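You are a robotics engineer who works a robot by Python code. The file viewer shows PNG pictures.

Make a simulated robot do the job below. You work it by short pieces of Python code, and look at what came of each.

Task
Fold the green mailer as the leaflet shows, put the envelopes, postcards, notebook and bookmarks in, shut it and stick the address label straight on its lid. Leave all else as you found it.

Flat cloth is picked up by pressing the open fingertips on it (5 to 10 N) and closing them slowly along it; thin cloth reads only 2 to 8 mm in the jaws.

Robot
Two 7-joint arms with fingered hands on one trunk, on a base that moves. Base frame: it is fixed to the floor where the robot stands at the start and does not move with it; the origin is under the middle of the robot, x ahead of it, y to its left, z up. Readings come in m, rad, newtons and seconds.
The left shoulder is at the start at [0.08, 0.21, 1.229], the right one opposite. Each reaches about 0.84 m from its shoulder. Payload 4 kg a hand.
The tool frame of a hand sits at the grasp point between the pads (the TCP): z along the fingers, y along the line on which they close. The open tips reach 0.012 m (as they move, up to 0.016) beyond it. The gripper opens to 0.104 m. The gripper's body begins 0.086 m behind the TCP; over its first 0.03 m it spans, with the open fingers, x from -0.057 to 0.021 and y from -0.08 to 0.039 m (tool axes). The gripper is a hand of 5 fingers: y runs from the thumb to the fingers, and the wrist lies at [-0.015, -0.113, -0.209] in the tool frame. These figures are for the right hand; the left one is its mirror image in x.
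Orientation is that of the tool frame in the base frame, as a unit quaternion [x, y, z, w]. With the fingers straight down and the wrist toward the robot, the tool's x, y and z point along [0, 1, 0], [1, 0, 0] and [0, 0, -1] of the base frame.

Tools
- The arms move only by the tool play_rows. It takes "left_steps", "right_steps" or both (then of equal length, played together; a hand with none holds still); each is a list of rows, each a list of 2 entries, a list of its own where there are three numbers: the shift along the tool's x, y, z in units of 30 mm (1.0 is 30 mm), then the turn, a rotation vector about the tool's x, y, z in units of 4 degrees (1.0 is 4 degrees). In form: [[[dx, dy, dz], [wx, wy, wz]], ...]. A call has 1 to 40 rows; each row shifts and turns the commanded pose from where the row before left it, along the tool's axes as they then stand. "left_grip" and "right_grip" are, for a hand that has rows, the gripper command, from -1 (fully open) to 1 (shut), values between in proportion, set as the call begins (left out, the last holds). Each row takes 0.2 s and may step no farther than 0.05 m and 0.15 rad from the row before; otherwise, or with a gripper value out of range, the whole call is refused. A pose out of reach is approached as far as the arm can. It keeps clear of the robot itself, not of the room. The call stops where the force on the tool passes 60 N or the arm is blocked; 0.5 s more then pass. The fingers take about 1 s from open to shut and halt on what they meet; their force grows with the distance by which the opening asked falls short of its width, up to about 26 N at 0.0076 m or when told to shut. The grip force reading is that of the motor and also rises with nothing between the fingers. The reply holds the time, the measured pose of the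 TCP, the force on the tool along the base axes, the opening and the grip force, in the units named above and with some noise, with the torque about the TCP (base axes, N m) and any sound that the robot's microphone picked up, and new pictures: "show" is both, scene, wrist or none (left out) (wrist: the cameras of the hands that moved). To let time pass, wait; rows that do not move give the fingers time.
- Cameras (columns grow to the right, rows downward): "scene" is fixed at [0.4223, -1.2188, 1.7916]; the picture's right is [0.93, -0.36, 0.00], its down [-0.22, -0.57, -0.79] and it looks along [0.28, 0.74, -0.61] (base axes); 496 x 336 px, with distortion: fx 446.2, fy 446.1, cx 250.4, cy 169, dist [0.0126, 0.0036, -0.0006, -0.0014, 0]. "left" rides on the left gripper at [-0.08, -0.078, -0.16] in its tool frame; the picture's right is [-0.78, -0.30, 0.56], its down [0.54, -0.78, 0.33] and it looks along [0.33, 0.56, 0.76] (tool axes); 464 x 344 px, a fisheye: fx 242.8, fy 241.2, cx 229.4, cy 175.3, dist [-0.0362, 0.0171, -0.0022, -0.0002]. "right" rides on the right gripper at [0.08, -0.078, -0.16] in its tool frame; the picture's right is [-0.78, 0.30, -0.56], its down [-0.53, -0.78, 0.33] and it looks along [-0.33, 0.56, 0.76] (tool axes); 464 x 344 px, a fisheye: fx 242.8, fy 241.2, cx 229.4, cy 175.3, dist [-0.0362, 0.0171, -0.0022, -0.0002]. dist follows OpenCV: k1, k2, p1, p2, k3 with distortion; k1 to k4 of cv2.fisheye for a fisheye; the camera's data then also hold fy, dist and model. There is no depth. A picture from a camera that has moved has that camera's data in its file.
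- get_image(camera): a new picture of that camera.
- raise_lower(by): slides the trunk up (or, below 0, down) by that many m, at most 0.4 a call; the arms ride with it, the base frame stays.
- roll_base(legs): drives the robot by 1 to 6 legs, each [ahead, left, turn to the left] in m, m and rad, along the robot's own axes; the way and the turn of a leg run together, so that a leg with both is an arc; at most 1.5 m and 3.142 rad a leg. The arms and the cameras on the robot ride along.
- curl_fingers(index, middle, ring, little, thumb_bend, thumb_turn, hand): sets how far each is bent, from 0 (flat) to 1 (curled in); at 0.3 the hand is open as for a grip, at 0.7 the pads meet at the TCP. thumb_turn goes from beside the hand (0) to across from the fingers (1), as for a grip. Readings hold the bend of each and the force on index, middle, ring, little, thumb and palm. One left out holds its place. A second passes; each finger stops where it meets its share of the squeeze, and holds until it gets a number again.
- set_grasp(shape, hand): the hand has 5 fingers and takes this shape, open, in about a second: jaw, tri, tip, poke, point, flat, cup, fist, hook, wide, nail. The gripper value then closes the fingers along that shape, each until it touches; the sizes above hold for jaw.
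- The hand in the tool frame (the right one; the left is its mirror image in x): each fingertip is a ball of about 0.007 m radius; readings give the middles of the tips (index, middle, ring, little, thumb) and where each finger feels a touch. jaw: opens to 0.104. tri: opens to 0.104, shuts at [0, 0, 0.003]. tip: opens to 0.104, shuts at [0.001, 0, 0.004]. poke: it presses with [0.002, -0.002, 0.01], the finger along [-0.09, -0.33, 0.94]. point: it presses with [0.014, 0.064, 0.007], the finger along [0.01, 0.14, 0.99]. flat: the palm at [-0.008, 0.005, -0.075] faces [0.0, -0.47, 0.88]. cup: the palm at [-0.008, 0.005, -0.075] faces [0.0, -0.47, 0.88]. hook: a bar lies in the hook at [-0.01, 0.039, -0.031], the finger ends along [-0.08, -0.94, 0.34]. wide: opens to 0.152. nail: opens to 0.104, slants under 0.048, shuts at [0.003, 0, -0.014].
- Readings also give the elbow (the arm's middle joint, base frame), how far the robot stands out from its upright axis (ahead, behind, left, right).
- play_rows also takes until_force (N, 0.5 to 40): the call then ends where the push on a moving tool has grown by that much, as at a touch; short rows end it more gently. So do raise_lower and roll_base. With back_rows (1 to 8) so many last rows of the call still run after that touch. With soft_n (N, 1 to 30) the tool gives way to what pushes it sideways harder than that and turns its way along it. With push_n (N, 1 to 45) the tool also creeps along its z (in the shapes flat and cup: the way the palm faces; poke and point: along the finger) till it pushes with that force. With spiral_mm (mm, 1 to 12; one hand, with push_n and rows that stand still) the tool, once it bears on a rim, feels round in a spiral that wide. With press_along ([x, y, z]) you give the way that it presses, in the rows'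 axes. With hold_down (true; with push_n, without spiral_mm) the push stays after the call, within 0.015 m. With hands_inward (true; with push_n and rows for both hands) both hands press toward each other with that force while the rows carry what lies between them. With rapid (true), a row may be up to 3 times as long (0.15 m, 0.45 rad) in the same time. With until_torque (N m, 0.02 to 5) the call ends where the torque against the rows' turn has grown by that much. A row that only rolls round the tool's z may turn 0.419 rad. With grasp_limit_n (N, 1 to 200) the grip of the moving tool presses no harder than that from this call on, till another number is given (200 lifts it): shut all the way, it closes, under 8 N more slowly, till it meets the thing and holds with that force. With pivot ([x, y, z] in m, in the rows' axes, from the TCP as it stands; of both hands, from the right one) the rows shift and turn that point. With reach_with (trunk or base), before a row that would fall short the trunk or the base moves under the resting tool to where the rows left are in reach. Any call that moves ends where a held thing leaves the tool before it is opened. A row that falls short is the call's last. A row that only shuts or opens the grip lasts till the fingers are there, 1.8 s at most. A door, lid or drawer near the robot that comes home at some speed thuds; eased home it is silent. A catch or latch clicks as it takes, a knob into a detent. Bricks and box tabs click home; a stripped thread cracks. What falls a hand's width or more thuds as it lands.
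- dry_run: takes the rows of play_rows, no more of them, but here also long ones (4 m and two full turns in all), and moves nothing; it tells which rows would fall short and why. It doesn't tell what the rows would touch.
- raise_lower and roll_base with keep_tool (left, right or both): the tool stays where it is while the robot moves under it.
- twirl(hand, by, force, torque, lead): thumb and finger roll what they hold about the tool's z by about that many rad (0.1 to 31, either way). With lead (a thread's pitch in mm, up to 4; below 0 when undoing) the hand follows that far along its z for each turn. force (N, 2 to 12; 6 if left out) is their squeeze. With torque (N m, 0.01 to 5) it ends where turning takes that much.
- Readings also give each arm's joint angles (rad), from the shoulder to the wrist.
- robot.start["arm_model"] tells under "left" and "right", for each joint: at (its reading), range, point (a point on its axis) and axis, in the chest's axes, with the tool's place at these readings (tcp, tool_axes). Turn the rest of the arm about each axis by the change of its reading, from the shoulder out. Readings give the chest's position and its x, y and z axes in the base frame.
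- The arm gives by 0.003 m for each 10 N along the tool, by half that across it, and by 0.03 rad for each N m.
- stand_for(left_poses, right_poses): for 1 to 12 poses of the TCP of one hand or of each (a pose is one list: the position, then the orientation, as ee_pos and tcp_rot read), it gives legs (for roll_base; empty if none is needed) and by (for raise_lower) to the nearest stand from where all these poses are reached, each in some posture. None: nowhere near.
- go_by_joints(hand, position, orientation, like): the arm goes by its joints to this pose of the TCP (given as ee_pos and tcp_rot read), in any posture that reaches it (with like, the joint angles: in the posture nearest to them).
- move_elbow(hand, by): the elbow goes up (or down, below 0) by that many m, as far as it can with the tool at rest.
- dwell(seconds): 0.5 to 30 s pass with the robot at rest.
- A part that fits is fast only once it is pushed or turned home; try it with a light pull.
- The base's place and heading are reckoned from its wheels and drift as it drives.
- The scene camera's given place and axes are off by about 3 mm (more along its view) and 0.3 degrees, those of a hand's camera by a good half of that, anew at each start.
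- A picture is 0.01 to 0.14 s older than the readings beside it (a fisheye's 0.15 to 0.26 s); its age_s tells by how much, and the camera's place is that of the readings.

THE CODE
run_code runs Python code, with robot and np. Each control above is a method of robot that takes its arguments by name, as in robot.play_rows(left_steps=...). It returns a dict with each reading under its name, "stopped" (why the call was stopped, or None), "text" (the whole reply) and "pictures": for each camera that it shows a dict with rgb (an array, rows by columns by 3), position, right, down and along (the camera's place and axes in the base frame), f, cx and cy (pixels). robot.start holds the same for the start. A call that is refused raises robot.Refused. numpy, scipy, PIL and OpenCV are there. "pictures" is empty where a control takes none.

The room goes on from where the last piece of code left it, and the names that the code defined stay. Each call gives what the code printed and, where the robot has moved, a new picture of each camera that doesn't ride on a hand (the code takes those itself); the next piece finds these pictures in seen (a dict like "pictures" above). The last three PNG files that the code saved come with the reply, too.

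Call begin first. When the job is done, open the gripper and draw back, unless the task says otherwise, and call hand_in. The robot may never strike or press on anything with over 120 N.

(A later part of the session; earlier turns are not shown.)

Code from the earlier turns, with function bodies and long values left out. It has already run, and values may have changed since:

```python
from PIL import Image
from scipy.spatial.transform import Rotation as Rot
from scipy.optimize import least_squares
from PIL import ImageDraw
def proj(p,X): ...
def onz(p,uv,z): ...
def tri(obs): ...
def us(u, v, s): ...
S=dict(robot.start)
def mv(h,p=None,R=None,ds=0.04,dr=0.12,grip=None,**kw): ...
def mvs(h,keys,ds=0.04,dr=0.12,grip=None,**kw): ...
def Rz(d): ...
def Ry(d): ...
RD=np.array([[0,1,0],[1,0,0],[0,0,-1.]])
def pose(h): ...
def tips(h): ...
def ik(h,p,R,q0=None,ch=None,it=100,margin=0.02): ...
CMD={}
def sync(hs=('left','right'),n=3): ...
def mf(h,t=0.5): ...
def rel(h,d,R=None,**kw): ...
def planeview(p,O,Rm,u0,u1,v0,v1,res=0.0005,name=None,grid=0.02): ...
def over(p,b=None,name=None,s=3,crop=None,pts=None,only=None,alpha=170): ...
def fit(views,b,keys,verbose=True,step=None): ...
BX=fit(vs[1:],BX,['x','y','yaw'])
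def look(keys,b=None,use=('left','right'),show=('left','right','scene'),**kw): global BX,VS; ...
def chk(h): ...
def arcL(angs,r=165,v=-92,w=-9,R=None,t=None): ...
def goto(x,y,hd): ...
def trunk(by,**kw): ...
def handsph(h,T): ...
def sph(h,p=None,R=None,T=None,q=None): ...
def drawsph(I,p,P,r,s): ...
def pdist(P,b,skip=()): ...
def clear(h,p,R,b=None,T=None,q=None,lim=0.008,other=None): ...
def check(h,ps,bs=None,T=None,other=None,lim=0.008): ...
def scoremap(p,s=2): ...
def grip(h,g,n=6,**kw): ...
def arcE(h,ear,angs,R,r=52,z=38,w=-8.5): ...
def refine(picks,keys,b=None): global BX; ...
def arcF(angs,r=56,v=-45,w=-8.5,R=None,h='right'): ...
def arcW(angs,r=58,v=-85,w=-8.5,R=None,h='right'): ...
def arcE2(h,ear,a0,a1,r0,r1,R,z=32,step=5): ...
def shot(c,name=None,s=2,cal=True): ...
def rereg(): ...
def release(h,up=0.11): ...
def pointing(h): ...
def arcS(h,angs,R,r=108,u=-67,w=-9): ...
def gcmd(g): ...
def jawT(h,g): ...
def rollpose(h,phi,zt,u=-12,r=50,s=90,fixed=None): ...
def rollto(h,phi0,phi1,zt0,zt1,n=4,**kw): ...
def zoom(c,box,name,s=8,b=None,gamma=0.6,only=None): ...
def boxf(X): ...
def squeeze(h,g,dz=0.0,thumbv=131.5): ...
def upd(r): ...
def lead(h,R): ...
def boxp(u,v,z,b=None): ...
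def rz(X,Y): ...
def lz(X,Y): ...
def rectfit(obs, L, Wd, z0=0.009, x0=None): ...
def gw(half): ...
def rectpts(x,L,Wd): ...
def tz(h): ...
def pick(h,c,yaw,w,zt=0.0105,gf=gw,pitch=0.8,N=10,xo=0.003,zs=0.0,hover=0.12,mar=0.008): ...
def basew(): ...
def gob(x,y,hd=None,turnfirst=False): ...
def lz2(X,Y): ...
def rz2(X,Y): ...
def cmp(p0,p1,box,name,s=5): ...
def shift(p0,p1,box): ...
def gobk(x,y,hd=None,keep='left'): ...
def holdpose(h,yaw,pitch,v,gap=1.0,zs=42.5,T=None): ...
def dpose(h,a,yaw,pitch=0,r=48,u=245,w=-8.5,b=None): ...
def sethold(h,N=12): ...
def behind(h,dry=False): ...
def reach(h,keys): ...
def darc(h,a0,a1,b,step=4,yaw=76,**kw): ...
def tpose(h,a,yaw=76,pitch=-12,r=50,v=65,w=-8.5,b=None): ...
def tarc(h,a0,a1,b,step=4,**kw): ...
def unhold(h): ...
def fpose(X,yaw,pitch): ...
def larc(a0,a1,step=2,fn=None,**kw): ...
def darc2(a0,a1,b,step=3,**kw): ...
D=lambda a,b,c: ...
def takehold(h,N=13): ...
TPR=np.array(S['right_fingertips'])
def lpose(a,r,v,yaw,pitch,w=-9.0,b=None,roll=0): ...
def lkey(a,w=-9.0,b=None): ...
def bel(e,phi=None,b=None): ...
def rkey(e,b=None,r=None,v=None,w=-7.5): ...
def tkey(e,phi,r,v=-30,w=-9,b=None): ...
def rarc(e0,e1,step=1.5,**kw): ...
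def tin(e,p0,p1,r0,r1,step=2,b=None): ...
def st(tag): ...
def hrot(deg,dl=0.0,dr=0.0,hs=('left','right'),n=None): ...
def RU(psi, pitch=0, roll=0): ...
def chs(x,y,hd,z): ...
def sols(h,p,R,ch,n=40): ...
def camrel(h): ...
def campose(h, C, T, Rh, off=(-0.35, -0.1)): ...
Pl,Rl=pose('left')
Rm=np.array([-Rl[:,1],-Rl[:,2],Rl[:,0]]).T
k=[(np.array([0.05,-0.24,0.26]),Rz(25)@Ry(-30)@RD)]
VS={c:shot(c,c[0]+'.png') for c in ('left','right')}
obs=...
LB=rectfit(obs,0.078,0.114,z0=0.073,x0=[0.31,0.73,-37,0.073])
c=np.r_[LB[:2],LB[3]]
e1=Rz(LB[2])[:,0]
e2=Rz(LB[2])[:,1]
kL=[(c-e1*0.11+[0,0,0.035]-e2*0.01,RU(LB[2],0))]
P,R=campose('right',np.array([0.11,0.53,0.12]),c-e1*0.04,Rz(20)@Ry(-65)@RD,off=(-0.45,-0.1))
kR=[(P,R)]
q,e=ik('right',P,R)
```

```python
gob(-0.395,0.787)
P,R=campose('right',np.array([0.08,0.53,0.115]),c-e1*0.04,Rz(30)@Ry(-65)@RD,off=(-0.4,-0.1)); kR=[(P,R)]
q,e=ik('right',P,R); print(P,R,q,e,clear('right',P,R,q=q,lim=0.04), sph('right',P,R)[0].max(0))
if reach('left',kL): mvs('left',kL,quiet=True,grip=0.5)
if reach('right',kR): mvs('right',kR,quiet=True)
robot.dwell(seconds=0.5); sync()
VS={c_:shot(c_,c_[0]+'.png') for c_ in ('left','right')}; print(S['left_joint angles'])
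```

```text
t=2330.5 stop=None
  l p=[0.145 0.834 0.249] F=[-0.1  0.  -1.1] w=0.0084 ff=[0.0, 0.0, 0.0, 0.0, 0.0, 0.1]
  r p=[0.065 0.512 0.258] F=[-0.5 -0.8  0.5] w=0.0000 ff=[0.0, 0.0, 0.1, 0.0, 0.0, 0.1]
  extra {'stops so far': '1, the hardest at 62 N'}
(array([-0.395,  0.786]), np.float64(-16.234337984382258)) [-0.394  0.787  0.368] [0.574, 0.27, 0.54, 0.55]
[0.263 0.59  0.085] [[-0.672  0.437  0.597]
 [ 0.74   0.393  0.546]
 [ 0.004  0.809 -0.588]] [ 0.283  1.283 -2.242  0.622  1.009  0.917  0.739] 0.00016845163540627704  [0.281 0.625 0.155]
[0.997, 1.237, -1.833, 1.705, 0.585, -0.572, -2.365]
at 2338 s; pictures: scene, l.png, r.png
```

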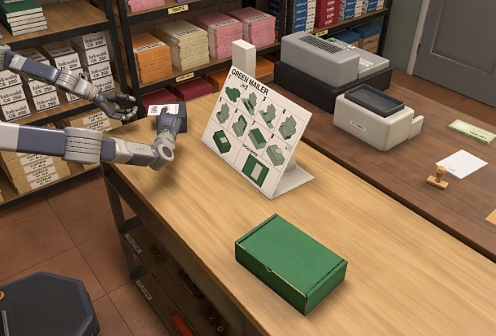

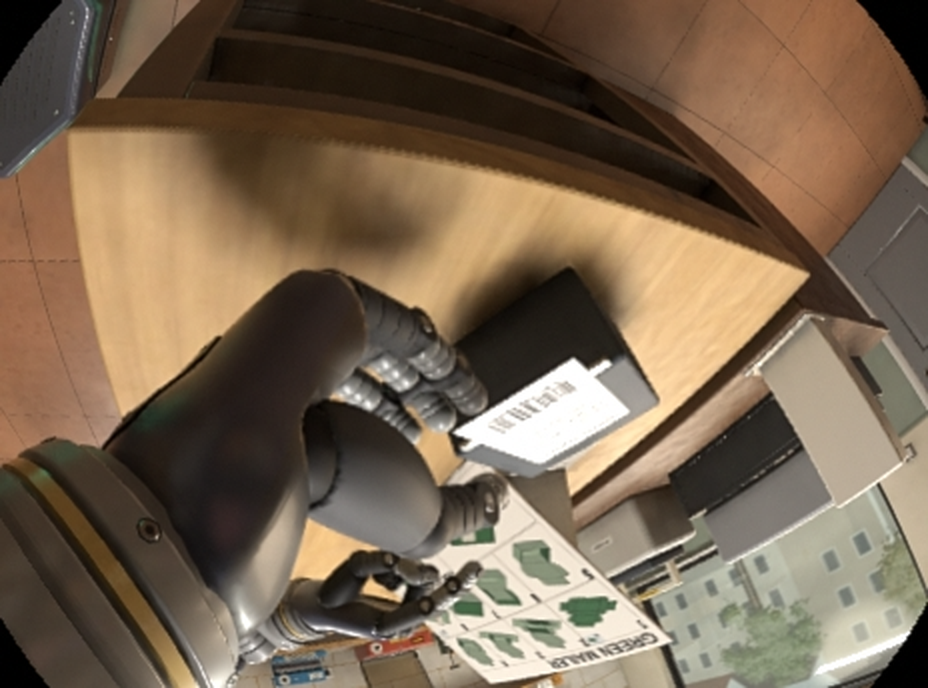

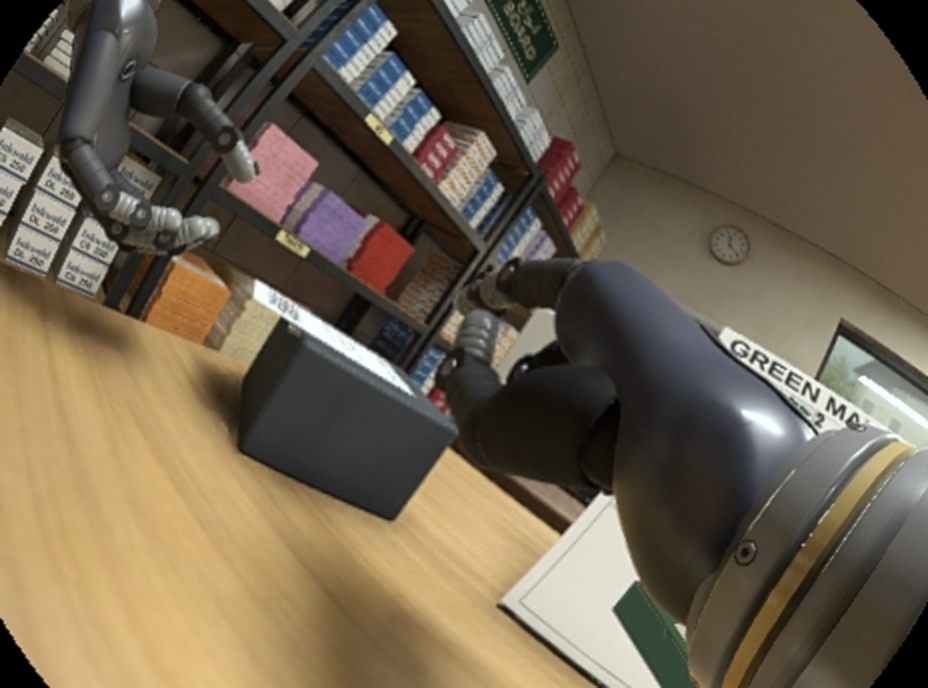

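```python
def zz(p,box,name,s=8,gamma=1.0,pts=None):
    # box in native px
    x0,y0,x1,y1=box
    im=Image.fromarray((255*(p['rgb']/255.)**gamma).astype(np.uint8)).crop(box).resize(((x1-x0)*s,(y1-y0)*s),Image.BICUBIC)
    d=ImageDraw.Draw(im,'RGBA')
    if pts is not None:
        for poly in pts:
            uv=(proj(p,np.asarray(poly))-[x0,y0]+0.5)*s
            if len(uv)==1: d.ellipse([uv[0,0]-3,uv[0,1]-3,uv[0,0]+3,uv[0,1]+3],outline=(255,0,255,255))
            else: d.line([tuple(u) for u in uv],fill=(255,0,255,150))
    im.save(name)
    return lambda u,v: np.array([u/s+x0-0.5,v/s+y0-0.5])
def rectpoly(c,Rm,a=0.057,b=0.039):
    K=np.array([[-a,b],[a,b],[a,-b],[-a,-b],[-a,b]]); K=np.vstack([np.linspace(K[i],K[i+1],8) for i in range(4)])
    return c+K@Rm[:,:2].T
zl=zz(VS['left'],(215,125,340,250),'a.png',8,0.7,[rectpoly(c,Rz(LB[2]))])
zr=zz(VS['right'],(110,130,235,265),'b.png',8,0.7,[rectpoly(c,Rz(LB[2]))])
```

```text
at 2338 s; pictures: a.png, b.png
```

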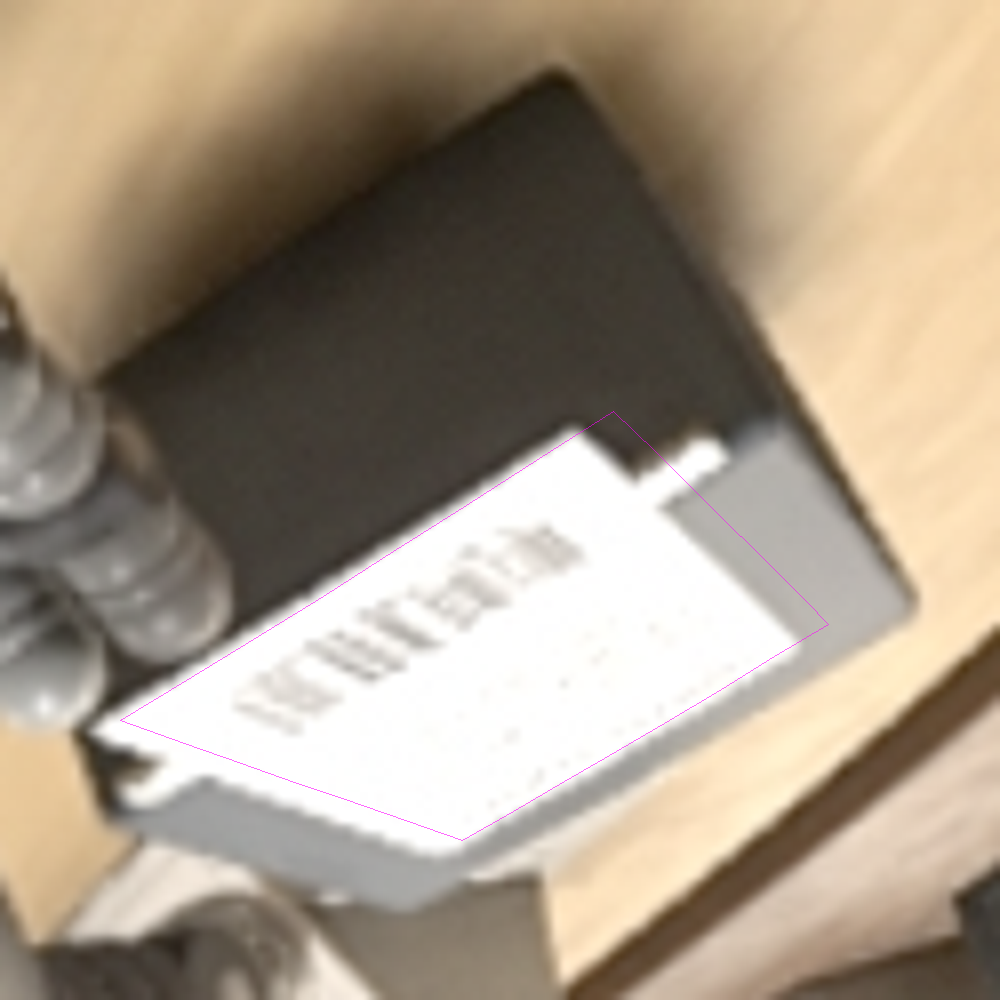

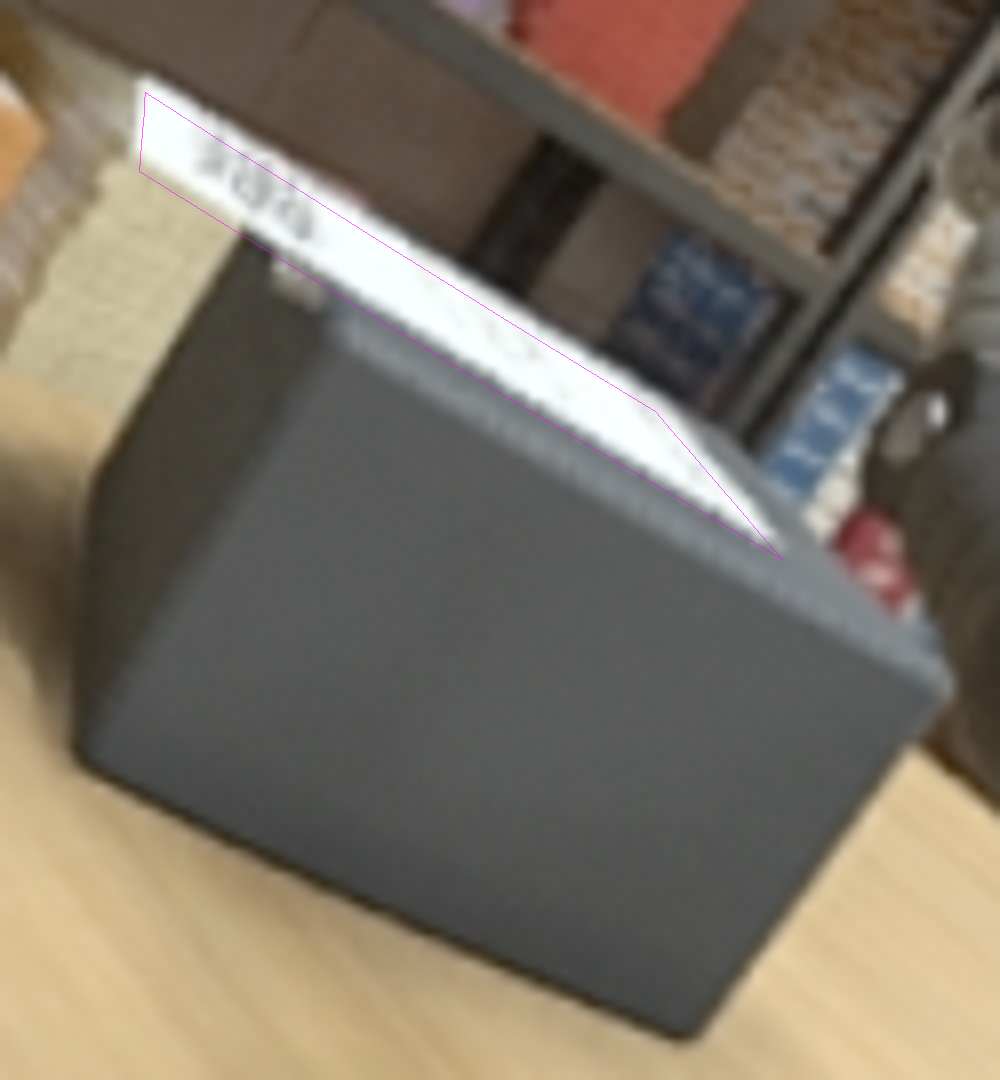

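```python
obs=[(VS['left'],zl(577,428),0),(VS['left'],zl(800,648),1),(VS['left'],zl(437,857),2),(VS['left'],zl(88,735),3),
     (VS['right'],zr(140,75),0),(VS['right'],zr(655,402),1),(VS['right'],zr(787,555),2),(VS['right'],zr(138,160),3)]
LB=rectfit(obs,0.078,0.114,z0=0.073,x0=LB)
for k in range(4): print(tri([(obs[k][0],obs[k][1]),(obs[k+4][0],obs[k+4][1])]))
c=np.r_[LB[:2],LB[3]]; e1=Rz(LB[2])[:,0]; e2=Rz(LB[2])[:,1]
bar=[onz(VS['left'],zl(*u),LB[3]-0.001) for u in [(700,437),(727,460),(120,795),(145,812)]]
print([(Rz(LB[2]).T@(b-c)*1000).round(1) for b in bar])
V2=dict(VS)
```

```text
[  0.329   0.716 -39.125   0.074] [ 0.5  0.8  0.7 -0.7  0.1  0.  -0.2  0.9 -0.2  0.9  0.1  0.6 -0.2  0.  -1.  -0.2]
(array([0.309, 0.783, 0.075]), [array([0.5, 0.7]), array([-0.5,  0.3])])
(array([0.396, 0.71 , 0.075]), [array([0., 0.]), array([-0.,  0.])])
(array([0.348, 0.65 , 0.074]), [array([0.1, 0.1]), array([-0.1,  0.1])])
(array([0.261, 0.722, 0.074]), [array([0.4, 0.6]), array([-0.6,  0.4])])
[array([-35.8,  49.6,  -1. ]), array([-24.9,  50.2,  -1. ]), array([-35.2, -48.3,  -1. ]), array([-25.5, -50.3,  -1. ])]
at 2338 s; pictures: none, as the robot has not moved
```

```python
RL=RU(LB[2],0)
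PG=c-e1*0.0505+e2*0.004
k=[(PG-e1*0.035,RL)]
print(reach('left',k+[(PG,RL)]))
mvs('left',k,ds=0.015,quiet=True,grip=0.6)
mv('left',PG-e1*0.012,ds=0.006,quiet=True,until_force=2); print(mf('left'),pose('left')[0]-PG)
mv('left',PG,ds=0.003,quiet=True,until_force=2); print(mf('left'),pose('left')[0]-PG,S['left_finger forces'])
print((Rz(LB[2]).T@(tips('left')-c).T*1000).T.round(1))
VS={c_:shot(c_,False) for c_ in ('left','right')}
zl=zz(VS['left'],(170,130,320,280),'a.png',6,0.7,[rectpoly(c,Rz(LB[2]))]+[[t] for t in tips('left')])
zr=zz(VS['right'],(80,100,235,255),'b.png',6,0.7,[rectpoly(c,Rz(LB[2]))]+[[t] for t in tips('left')])
```

```text
True
[-0.285 -0.217  0.09 ] [-0.011  0.008 -0.002]
[ 0.217 -0.076  0.21 ] [-0.001 -0.001 -0.002] [0.0, 0.0, 0.1, 0.1, 0.1, 0.1]
[[-46.8   9.3 -20. ]
 [-46.1  -8.2 -19.3]
 [-51.2 -23.8 -19.5]
 [-62.3 -40.3 -21.7]
 [-48.6   3.1  15.3]]
at 2344 s; pictures: scene, a.png, b.png
```

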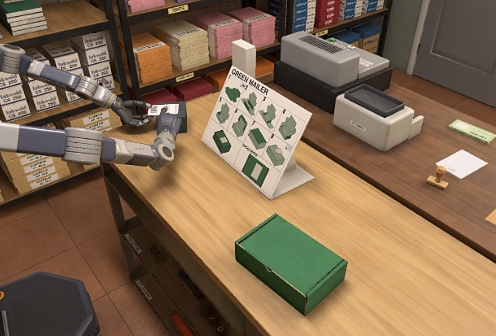

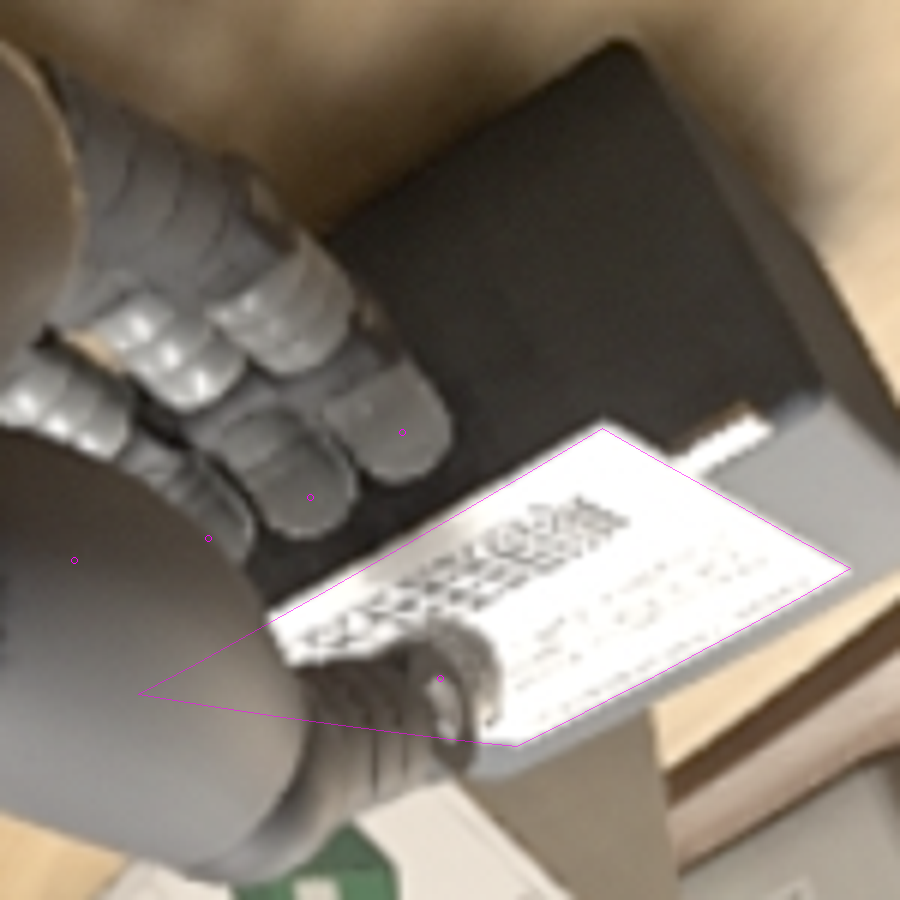

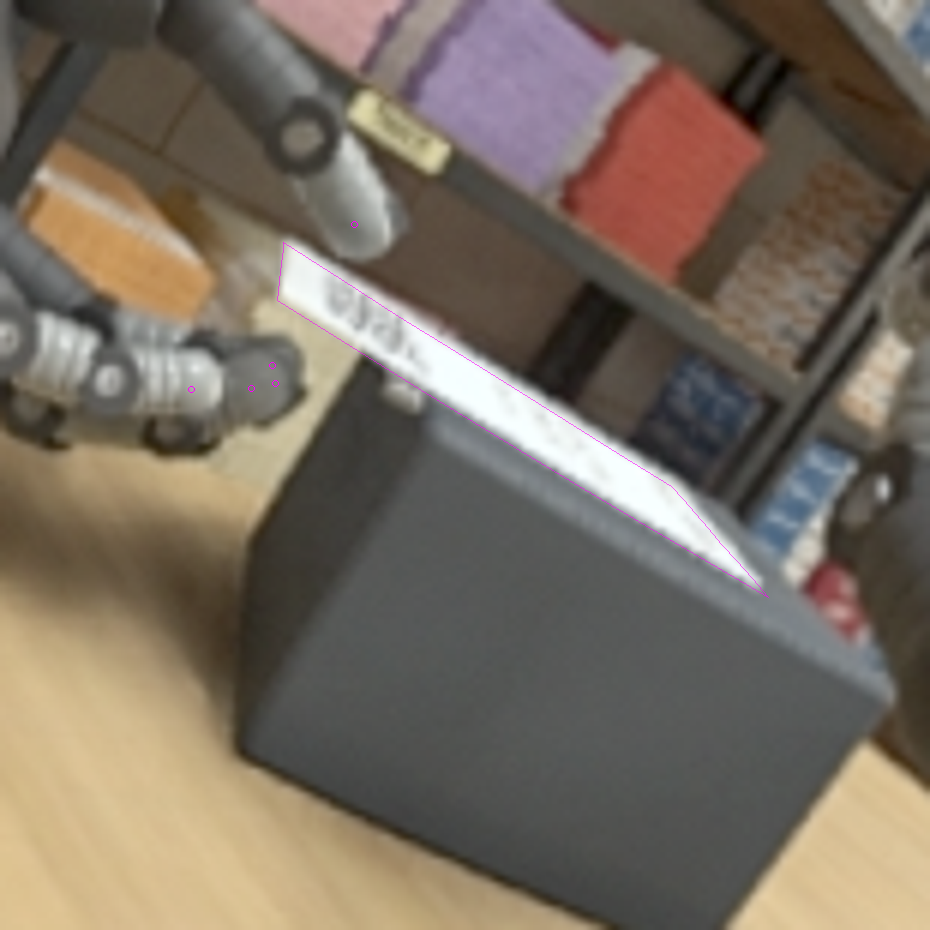

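```python
def lt(): return (Rz(LB[2]).T@(tips('left')-c).T*1000).T.round(1)
rel('left',e1*0.0015+[0,0,0.002],quiet=True)
grip('left',0.85,n=5,grasp_limit_n=8,ok=True); print(mf('left'),lt()[[0,1,4]],S['left_finger forces'])
grip('left',1.0,n=10,grasp_limit_n=8,ok=True); print(mf('left'),lt(),S['left_finger forces'],S['left_width'],S['left_touch'],S['left_fingertips'])
def views():
    global VS
    VS={c_:shot(c_,False) for c_ in ('left','right')}
    zz(VS['left'],(170,130,320,280),'a.png',6,0.7,[rectpoly(c,Rz(LB[2]))])
    zz(VS['right'],(70,80,235,255),'b.png',6,0.7,[rectpoly(c,Rz(LB[2]))])
views()
```

```text
[-0.166  0.039 -0.15 ] [[-45.4   8.5  -9.8]
 [-45.2  -8.3 -10.2]
 [-47.4   3.2  11.3]] [0.0, 0.0, 0.0, 0.0, 0.0, 0.1]
[ 0.276 -0.02   0.57 ] [[-45.    8.1  -3.5]
 [-47.1  -7.5  -2. ]
 [-47.8 -25.    0.1]
 [-61.  -40.   -1.3]
 [-46.2   2.2   8.4]] [3.3, 1.2, 1.8, 0.0, 7.3, 0.0] 0.0001 [[-0.005, -0.0013, 0.0024], [0.0099, -0.0029, 0.0016], [0.0271, -0.0041, 0.0003], None, [0.0004, -0.0015, 0.0033]] [[-0.0054, 0.0042, 0.004], [0.0102, 0.0028, 0.002], [0.0277, 0.0008, 0.0013], [0.0427, 0.0022, -0.0118], [0.0005, -0.0077, 0.0028]]
at 2349 s; pictures: scene, a.png, b.png
```

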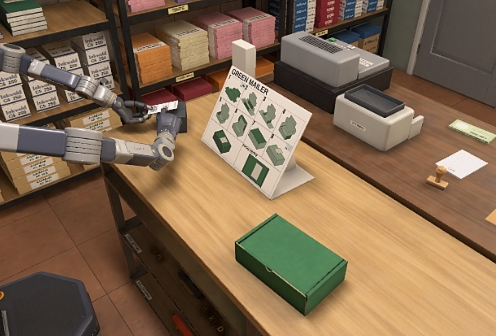

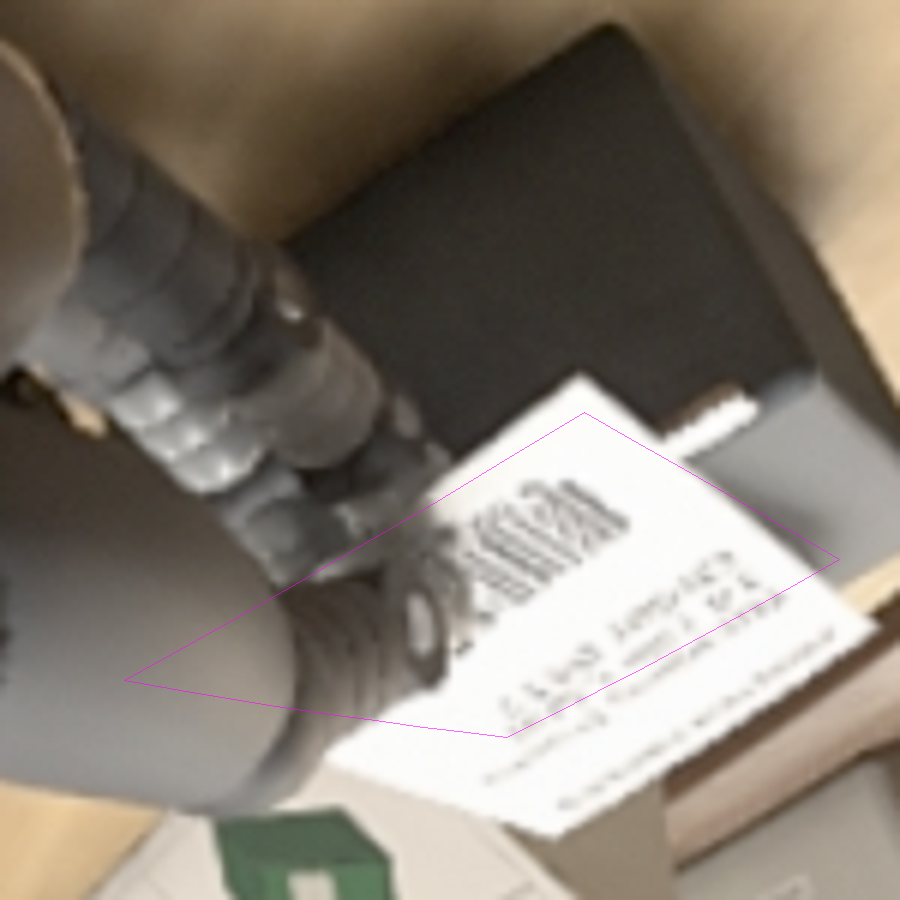

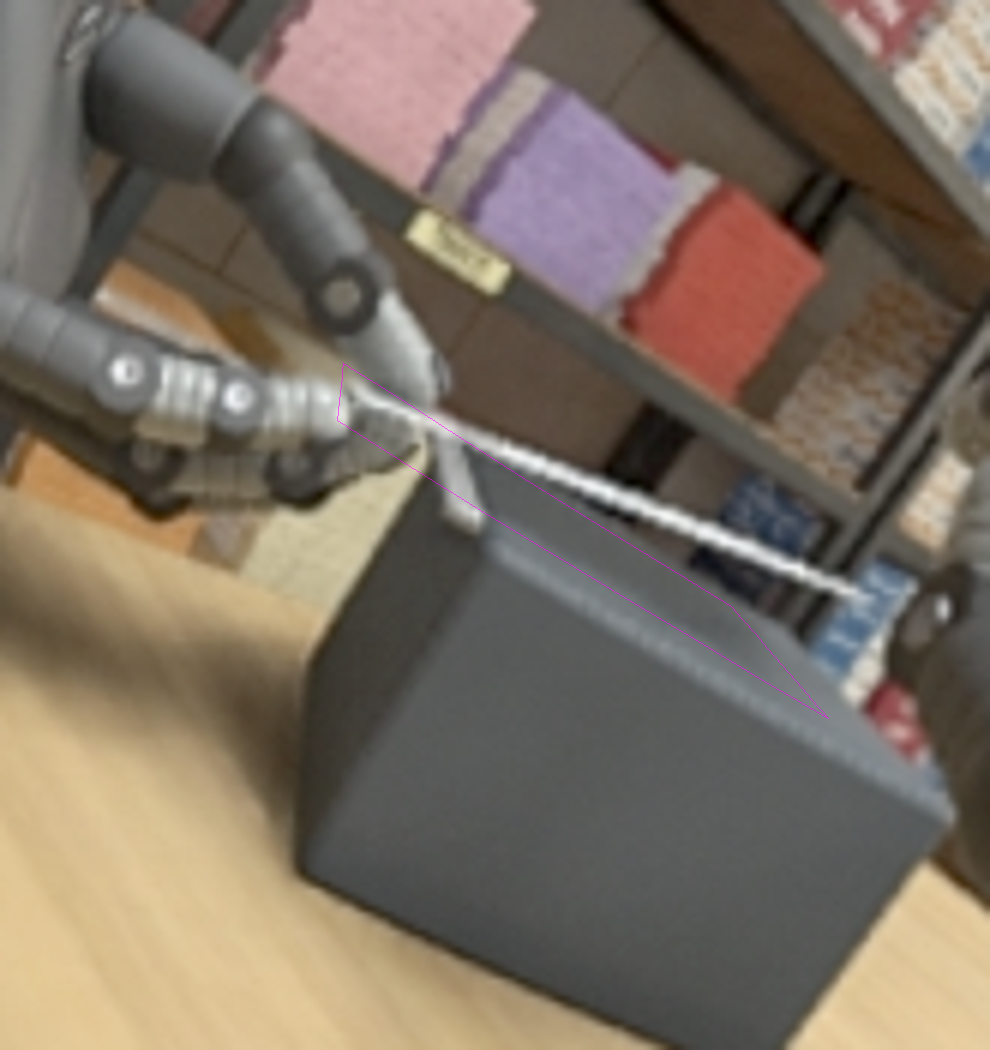

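```python
rel('left',[0,0,0.015]-e1*0.008,ds=0.004,quiet=True); print(mf('left'),S['left_finger forces'])
mv('left',CMD['left'][0]+[0,0,0.05]-e1*0.03,RU(LB[2],20),ds=0.012,dr=0.06,quiet=True); print(mf('left'),S['left_finger forces'],S['left_fingertips'])
P,R=campose('right',np.array([0.10,0.55,0.26]),CMD['left'][0]+e1*0.04,Rz(30)@Ry(-45)@RD,off=(-0.35,-0.15)); kR=[(P,R)]
print(P,sph('right',P,R)[0].max(0))
if reach('right',kR): mvs('right',kR,quiet=True)
upd(robot.dwell(seconds=0.6))
VS={c_:shot(c_,False) for c_ in ('left','right')}; PH=pose('left')
zl=zz(VS['left'],(200,150,340,290),'a.png',7,0.8)
zr=zz(VS['right'],(90,70,230,210),'b.png',7,0.8)
```

```text
[ 0.168 -0.103 -0.3  ] [4.3, 1.1, 1.0, 0.0, 6.3, 0.0]
[-0.01   0.348 -0.03 ] [4.4, 1.0, 1.0, 0.0, 6.4, 0.1] [[-0.005, 0.0055, 0.0044], [0.0108, 0.0033, 0.0043], [0.0284, 0.0005, 0.0002], [0.0427, 0.0022, -0.0118], [0.0002, -0.0072, 0.0026]]
[0.264 0.603 0.169] [0.294 0.646 0.274]
at 2355 s; pictures: scene, a.png, b.png
```

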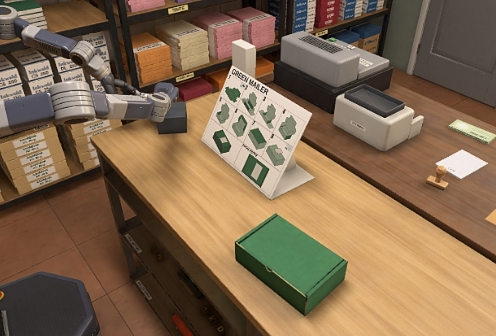

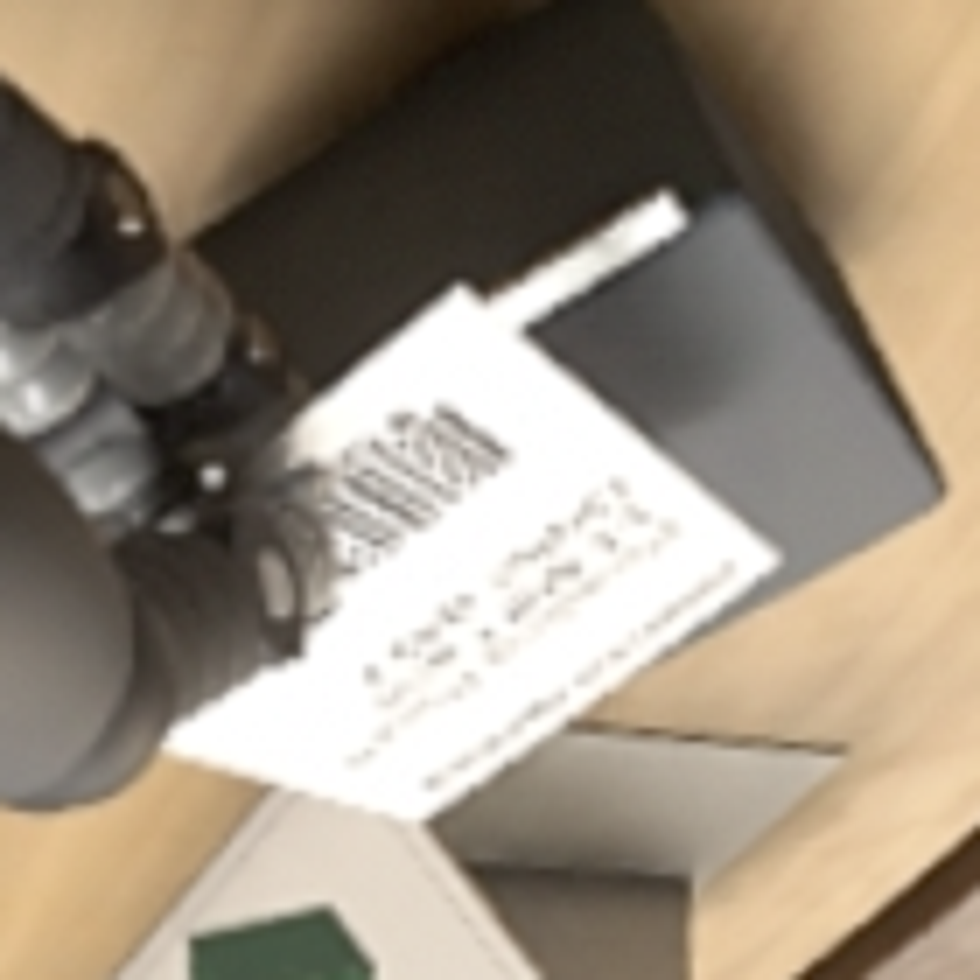

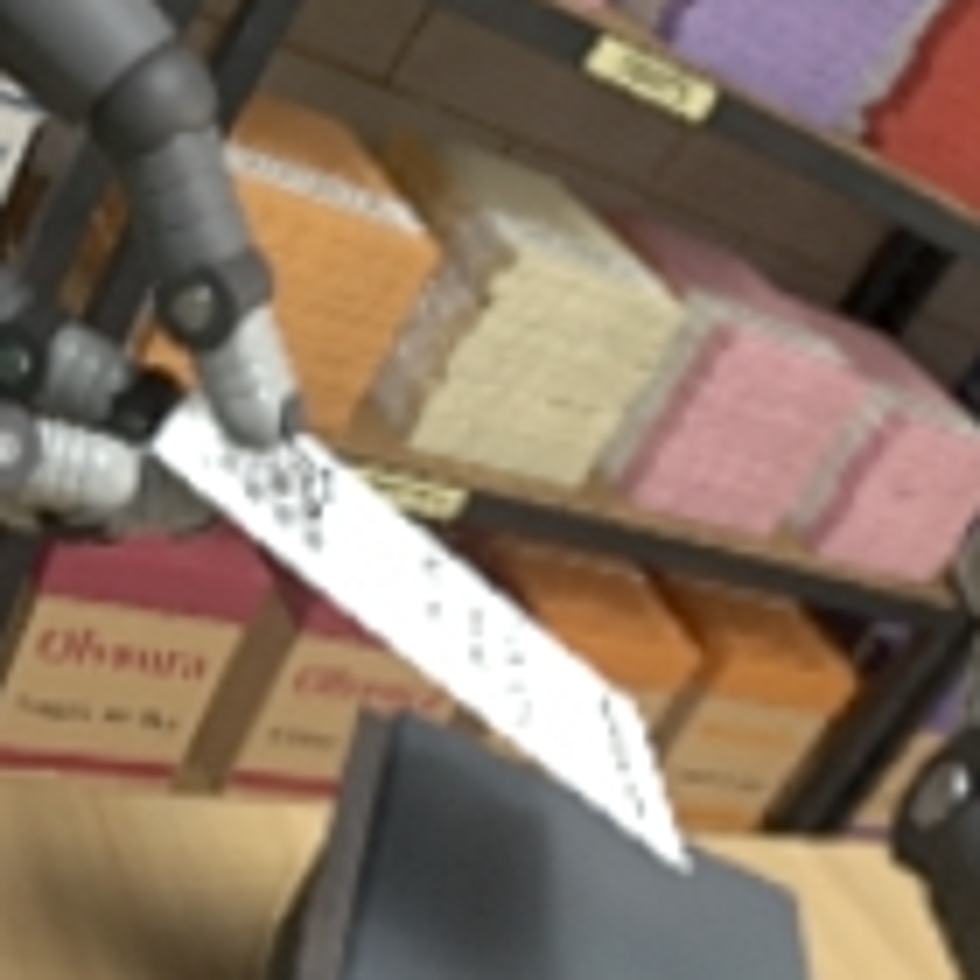

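```python
LC=np.array([[-1,1,0],[1,1,0],[1,-1,0],[-1,-1,0]])*[0.057,0.039,0]
def labfit(obs,PH,c0=None,R0=None):
    # label pose in world from corner picks; returns in tool frame too
    if c0 is None: c0=PH[0]+PH[1]@LH[0]; R0=PH[1]@LH[1]
    def f(x):
        R=Rot.from_rotvec(x[3:]).as_matrix()@R0
        return np.concatenate([proj(p,c0+x[:3]+R@LC[k])-np.array(uv) for p,uv,k in obs])
    s=least_squares(f,np.zeros(6),x_scale=[.001]*3+[.02]*3)
    cw=c0+s.x[:3]; Rw=Rot.from_rotvec(s.x[3:]).as_matrix()@R0
    print('res',s.fun.round(1)); print('world',cw,Rot.from_matrix(Rw).as_euler('ZYX',degrees=True))
    lh=(PH[1].T@(cw-PH[0]),PH[1].T@Rw)
    print('tool',lh[0]*1000,Rot.from_matrix(RU(0)@lh[1]).as_euler('ZYX',degrees=True),'pinch in label',lh[1].T@(np.array([0,-0.001,0.003])-lh[0])*1000)
    return lh
obs=[(VS['left'],zl(460,285),0),(VS['left'],zl(783,560),1),(VS['left'],zl(422,823),2),
     (VS['right'],zr(628,695),1),(VS['right'],zr(692,875),2),(VS['right'],zr(152,443),3)]
LH=labfit(obs,PH,PH[0]+PH[1][:,2]*0.05,Rz(LB[2])@Ry(7))
b,hd=basew()
def bfp(a,l,z): 
    b,hd=basew(); return np.r_[b,0]+Rz(hd)@np.array([a,l,0])+[0,0,z]
kR=[(np.array([0.16,0.56,0.24]),CMD['right'][1]),(bfp(0.50,-0.17,0.27),Rz(hd+28)@Ry(-30)@RD)]
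kL=[(bfp(0.54,0.17,0.22),RU(hd-3,20))]
print(reach('right',kR),reach('left',kL))
mvs('right',kR,quiet=True); mvs('left',kL,ds=0.025,dr=0.08,quiet=True); print(S['left_finger forces'],pose('left')[0],pose('right')[0])
```

```text
res [ 0.1  0.6  0.9 -0.8 -0.3  0.7  0.2  1.1 -0.5 -0.8 -0.6  0.3]
world [0.298 0.74  0.13 ] [-39.585  12.865 -10.227]
tool [ 3.544 -7.543 47.701] [-0.329 -7.144 -9.773] pinch in label [-45.187   3.398  -0.359]
True True
[4.9, 1.0, 1.1, 0.0, 7.0, 0.0] [0.17  0.799 0.218] [0.034 0.482 0.271]
at 2362 s; pictures: scene
```

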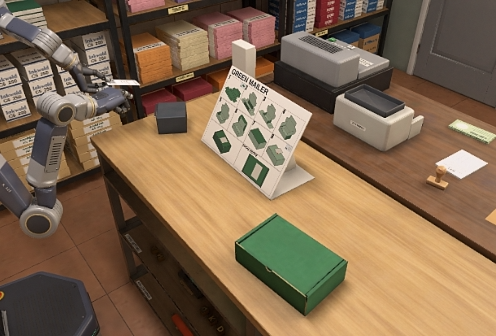

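```python
gob(-0.47,-0.19,-3.3,turnfirst=True)
print(S['left_finger forces'])
VS={c_:shot(c_,False) for c_ in ('left','right','scene')}
over(VS['left'],BX,'l.png',2); over(VS['right'],BX,'r.png',2)
print(BX)
```

```text
t=2367.9 stop=None
  l p=[ 0.085 -0.05   0.217] F=[ 0.4  0.5 -0.5] w=0.0001 ff=[4.8, 1.3, 1.0, 0.0, 6.9, 0.1]
  r p=[ 0.024 -0.392  0.272] F=[0.9 0.2 0.2] w=0.0000 ff=[0.1, 0.0, 0.0, 0.0, 0.1, 0.0]
  extra {'left_touch': [[-0.0071, -0.0002, 0.0046], [0.0097, -0.0025, 0.0025], [0.0257, -0.0046, -0.0007], None, [0.0, -0.0011, 0.0034]], 'stops so far': '1, the hardest at 62 N'}
(array([-0.464, -0.19 ]), np.float64(-3.342787593938736)) [-0.46  -0.191  0.367] [0.557, 0.27, 0.507, 0.375]
[4.7, 1.4, 0.8, 0.1, 6.7, 0.0]
{'x': 0.13154787333269238, 'y': -0.0960022915949114, 'yaw': -1.2888893231317309, 'F': 90.0091088732018, 'B': 91.64151295216013, 'lid': 88.35848704783987, 'tuck': 90, 'dL': 90, 'dR': 93.50146644706135, 'eFL': 90, 'eFR': 87.65482635126057, 'eBL': 90.5, 'eBR': 88.92107130817058, 'sL': 90, 'sR': 90, 'iL': 180, 'iR': 180, 'tilt': 0}
at 2369 s; pictures: scene, l.png, r.png
```

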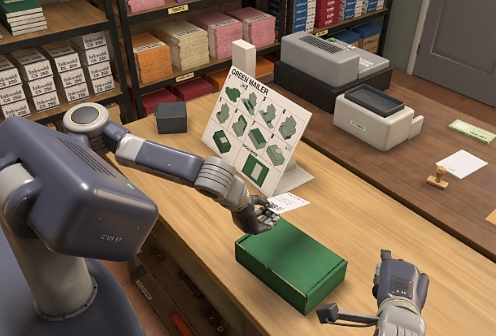

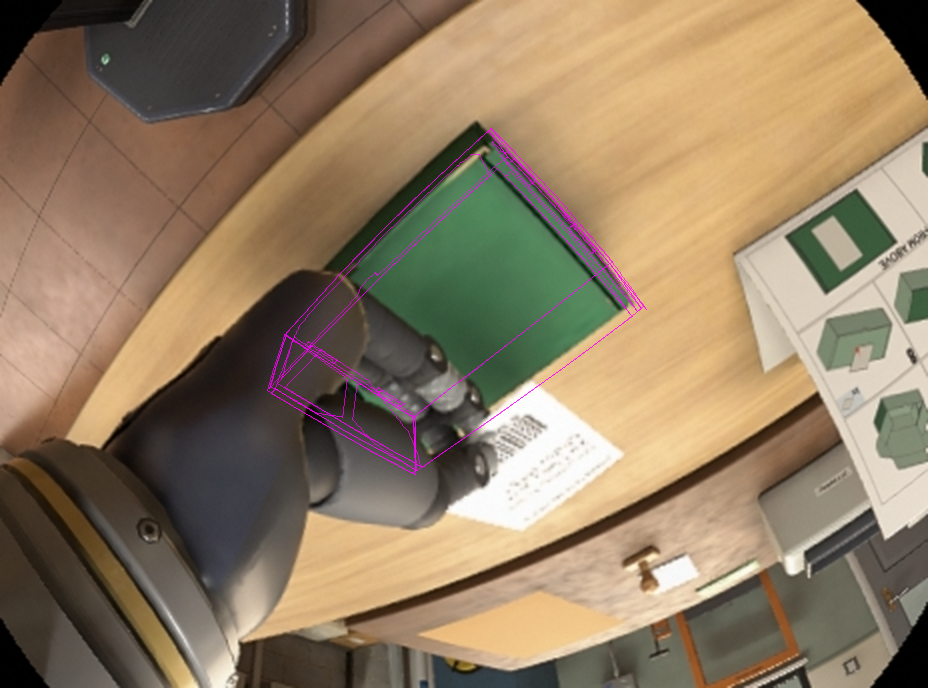

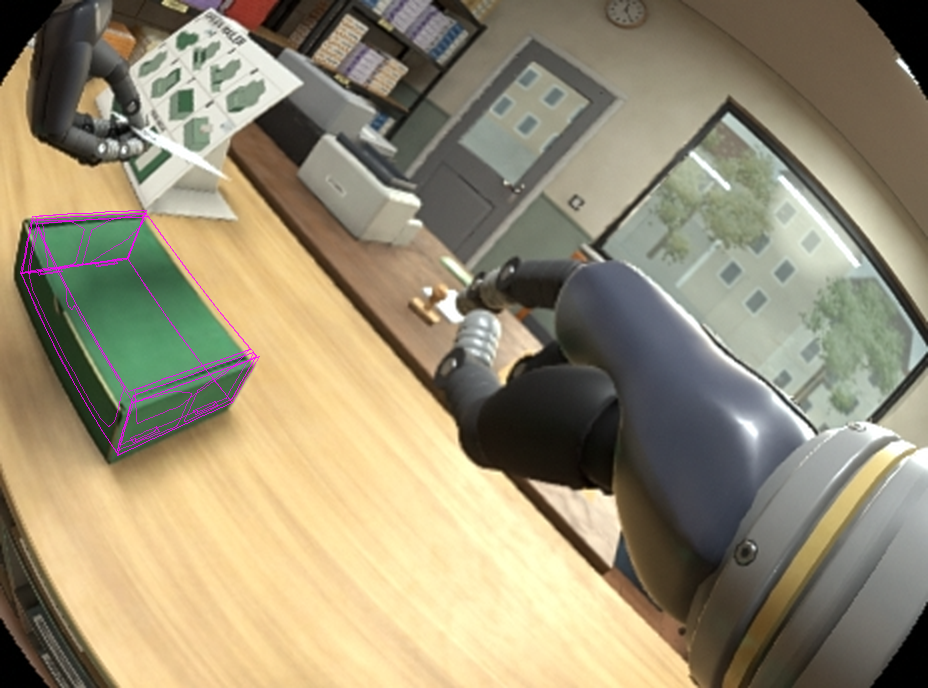

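```python
BX=dict(BX,lid=91.)
BX=fit([VS['right']],BX,['x','y','yaw'])
def rp(X,yaw=75,pitch=10):
    R=Rz(yaw)@Ry(-pitch)@RD; return np.asarray(X)-R@np.array(TPR[0]),R
def lp(theta,du=0,dv=0,dz=0,dyaw=0,lh=None,zl=72.5):
    # hand pose that puts the label's far edge middle at (57+du,-20+dv,zl+dz), label tilted theta
    lh=lh or LH
    Rw=Rz(BX['yaw']+dyaw)@Ry(theta); far=boxp(57+du,-20+dv,zl+dz)
    cw=far-Rw@[0.057,0,0]; R=Rw@lh[1].T
    return cw-R@lh[0],R
Pl,Rl=lp(20,dz=45)
Pr,Rr=rp(boxp(75,-110,170),70,15)
print(Pl,Rot.from_matrix(Rl@RU(0).T).as_euler('ZYX',degrees=True))
ql,e=ik('left',Pl,Rl); print(ql,e); qr,e=ik('right',Pr,Rr); print(qr,e,clear('right',Pr,Rr,q=qr,other=sph('left',Pl,Rl,q=ql),lim=0.05))
for th in (16,18,20,22):
    P_,R_=lp(th); print(th,clear('left',P_,R_,lim=0.015))
if reach('left',[(Pl,Rl)]): mv('left',Pl,Rl,ds=0.02,dr=0.06,quiet=True)
if reach('right',[(Pr,Rr)]): mv('right',Pr,Rr,quiet=True)
upd(robot.dwell(seconds=0.8))
look(['x','y','yaw'],use=('right',),show=('left','right')); PH=pose('left'); print(S['left_finger forces'])
```

```text
{'x': 0.1207, 'y': -0.0996, 'yaw': -2.4}
[ 0.078 -0.114  0.153] [-0.69  26.975 10.48 ]
[ 0.427  1.71  -1.775  1.752  1.19  -1.379 -1.818] 1.3659756748682057e-05
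[ 0.19   1.156 -0.529  0.784 -1.851  1.385  2.094] 2.3618504829662953e-05 
16 F:f1=-6 F:f2=-4 lid:f1=-2 tuck:f1=-2 F:f0=1 tuck:f2=3 lid:f2=3
18 F:f1=-5 F:f2=-0 tuck:f1=2 lid:f1=2 F:f0=5 tuck:f2=7 lid:f2=7
20 F:f1=-1 F:f2=4 tuck:f1=6 lid:f1=6 F:f0=10 tuck:f2=11 lid:f2=11
22 F:f1=3 F:f2=8 tuck:f1=10 lid:f1=10 F:f0=14
{'x': 0.121, 'y': -0.0991, 'yaw': -1.7}
[4.8, 1.4, 0.8, 0.1, 7.0, 0.0]
at 2374 s; pictures: scene, l.png, r.png
```

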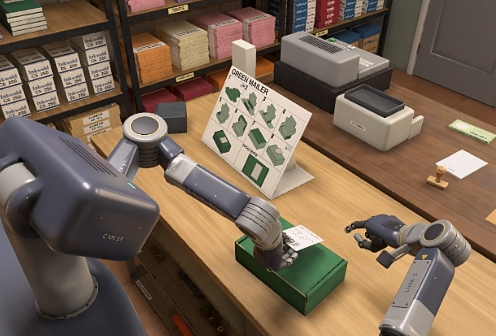

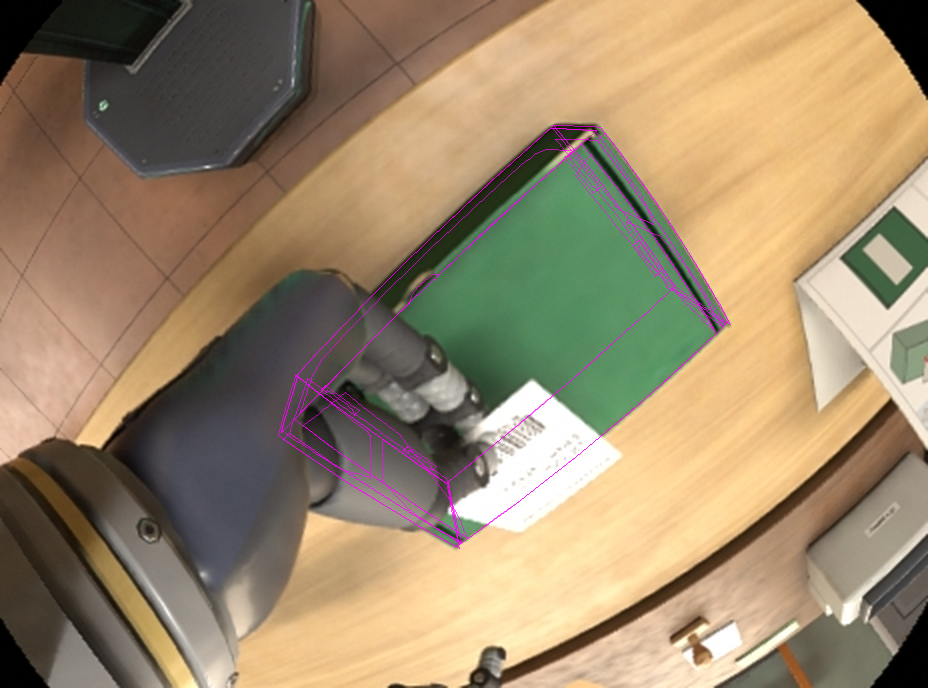

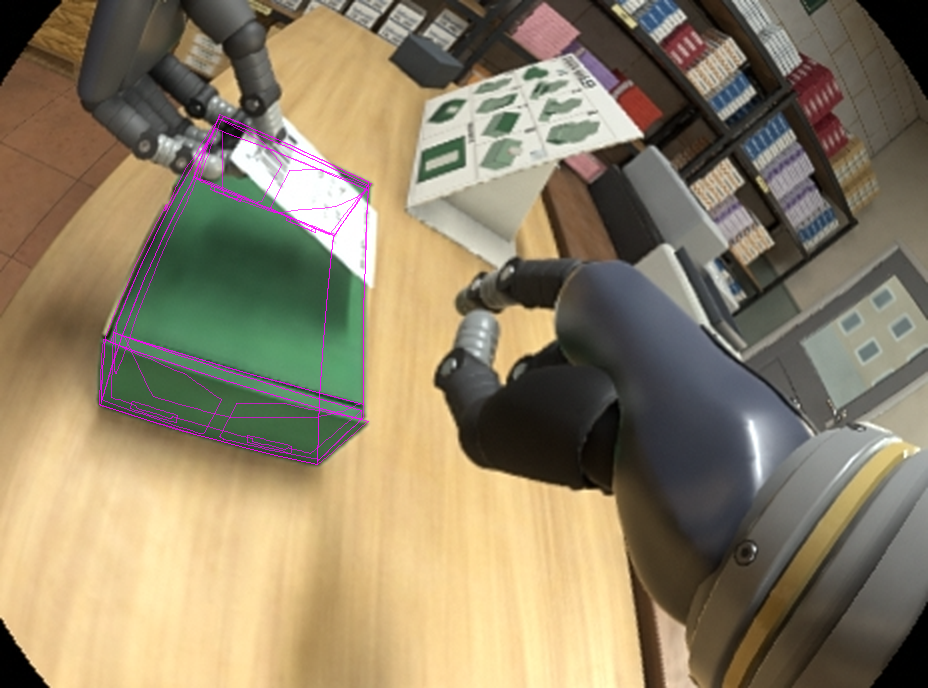

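```python
def labpoly(): 
    P,R=PH; return rectpoly(P+R@LH[0],R@LH[1])
def boxpoly(z=75): return rectpoly(boxp(0,0,z),Rz(BX['yaw']),0.0785,0.1235)
zl=zz(VS['left'],(185,50,375,285),'a.png',5,0.8,[labpoly(),boxpoly()])
zr=zz(VS['right'],(40,45,200,245),'b.png',6,0.8,[labpoly(),boxpoly()])
```

```text
at 2374 s; pictures: a.png, b.png
```

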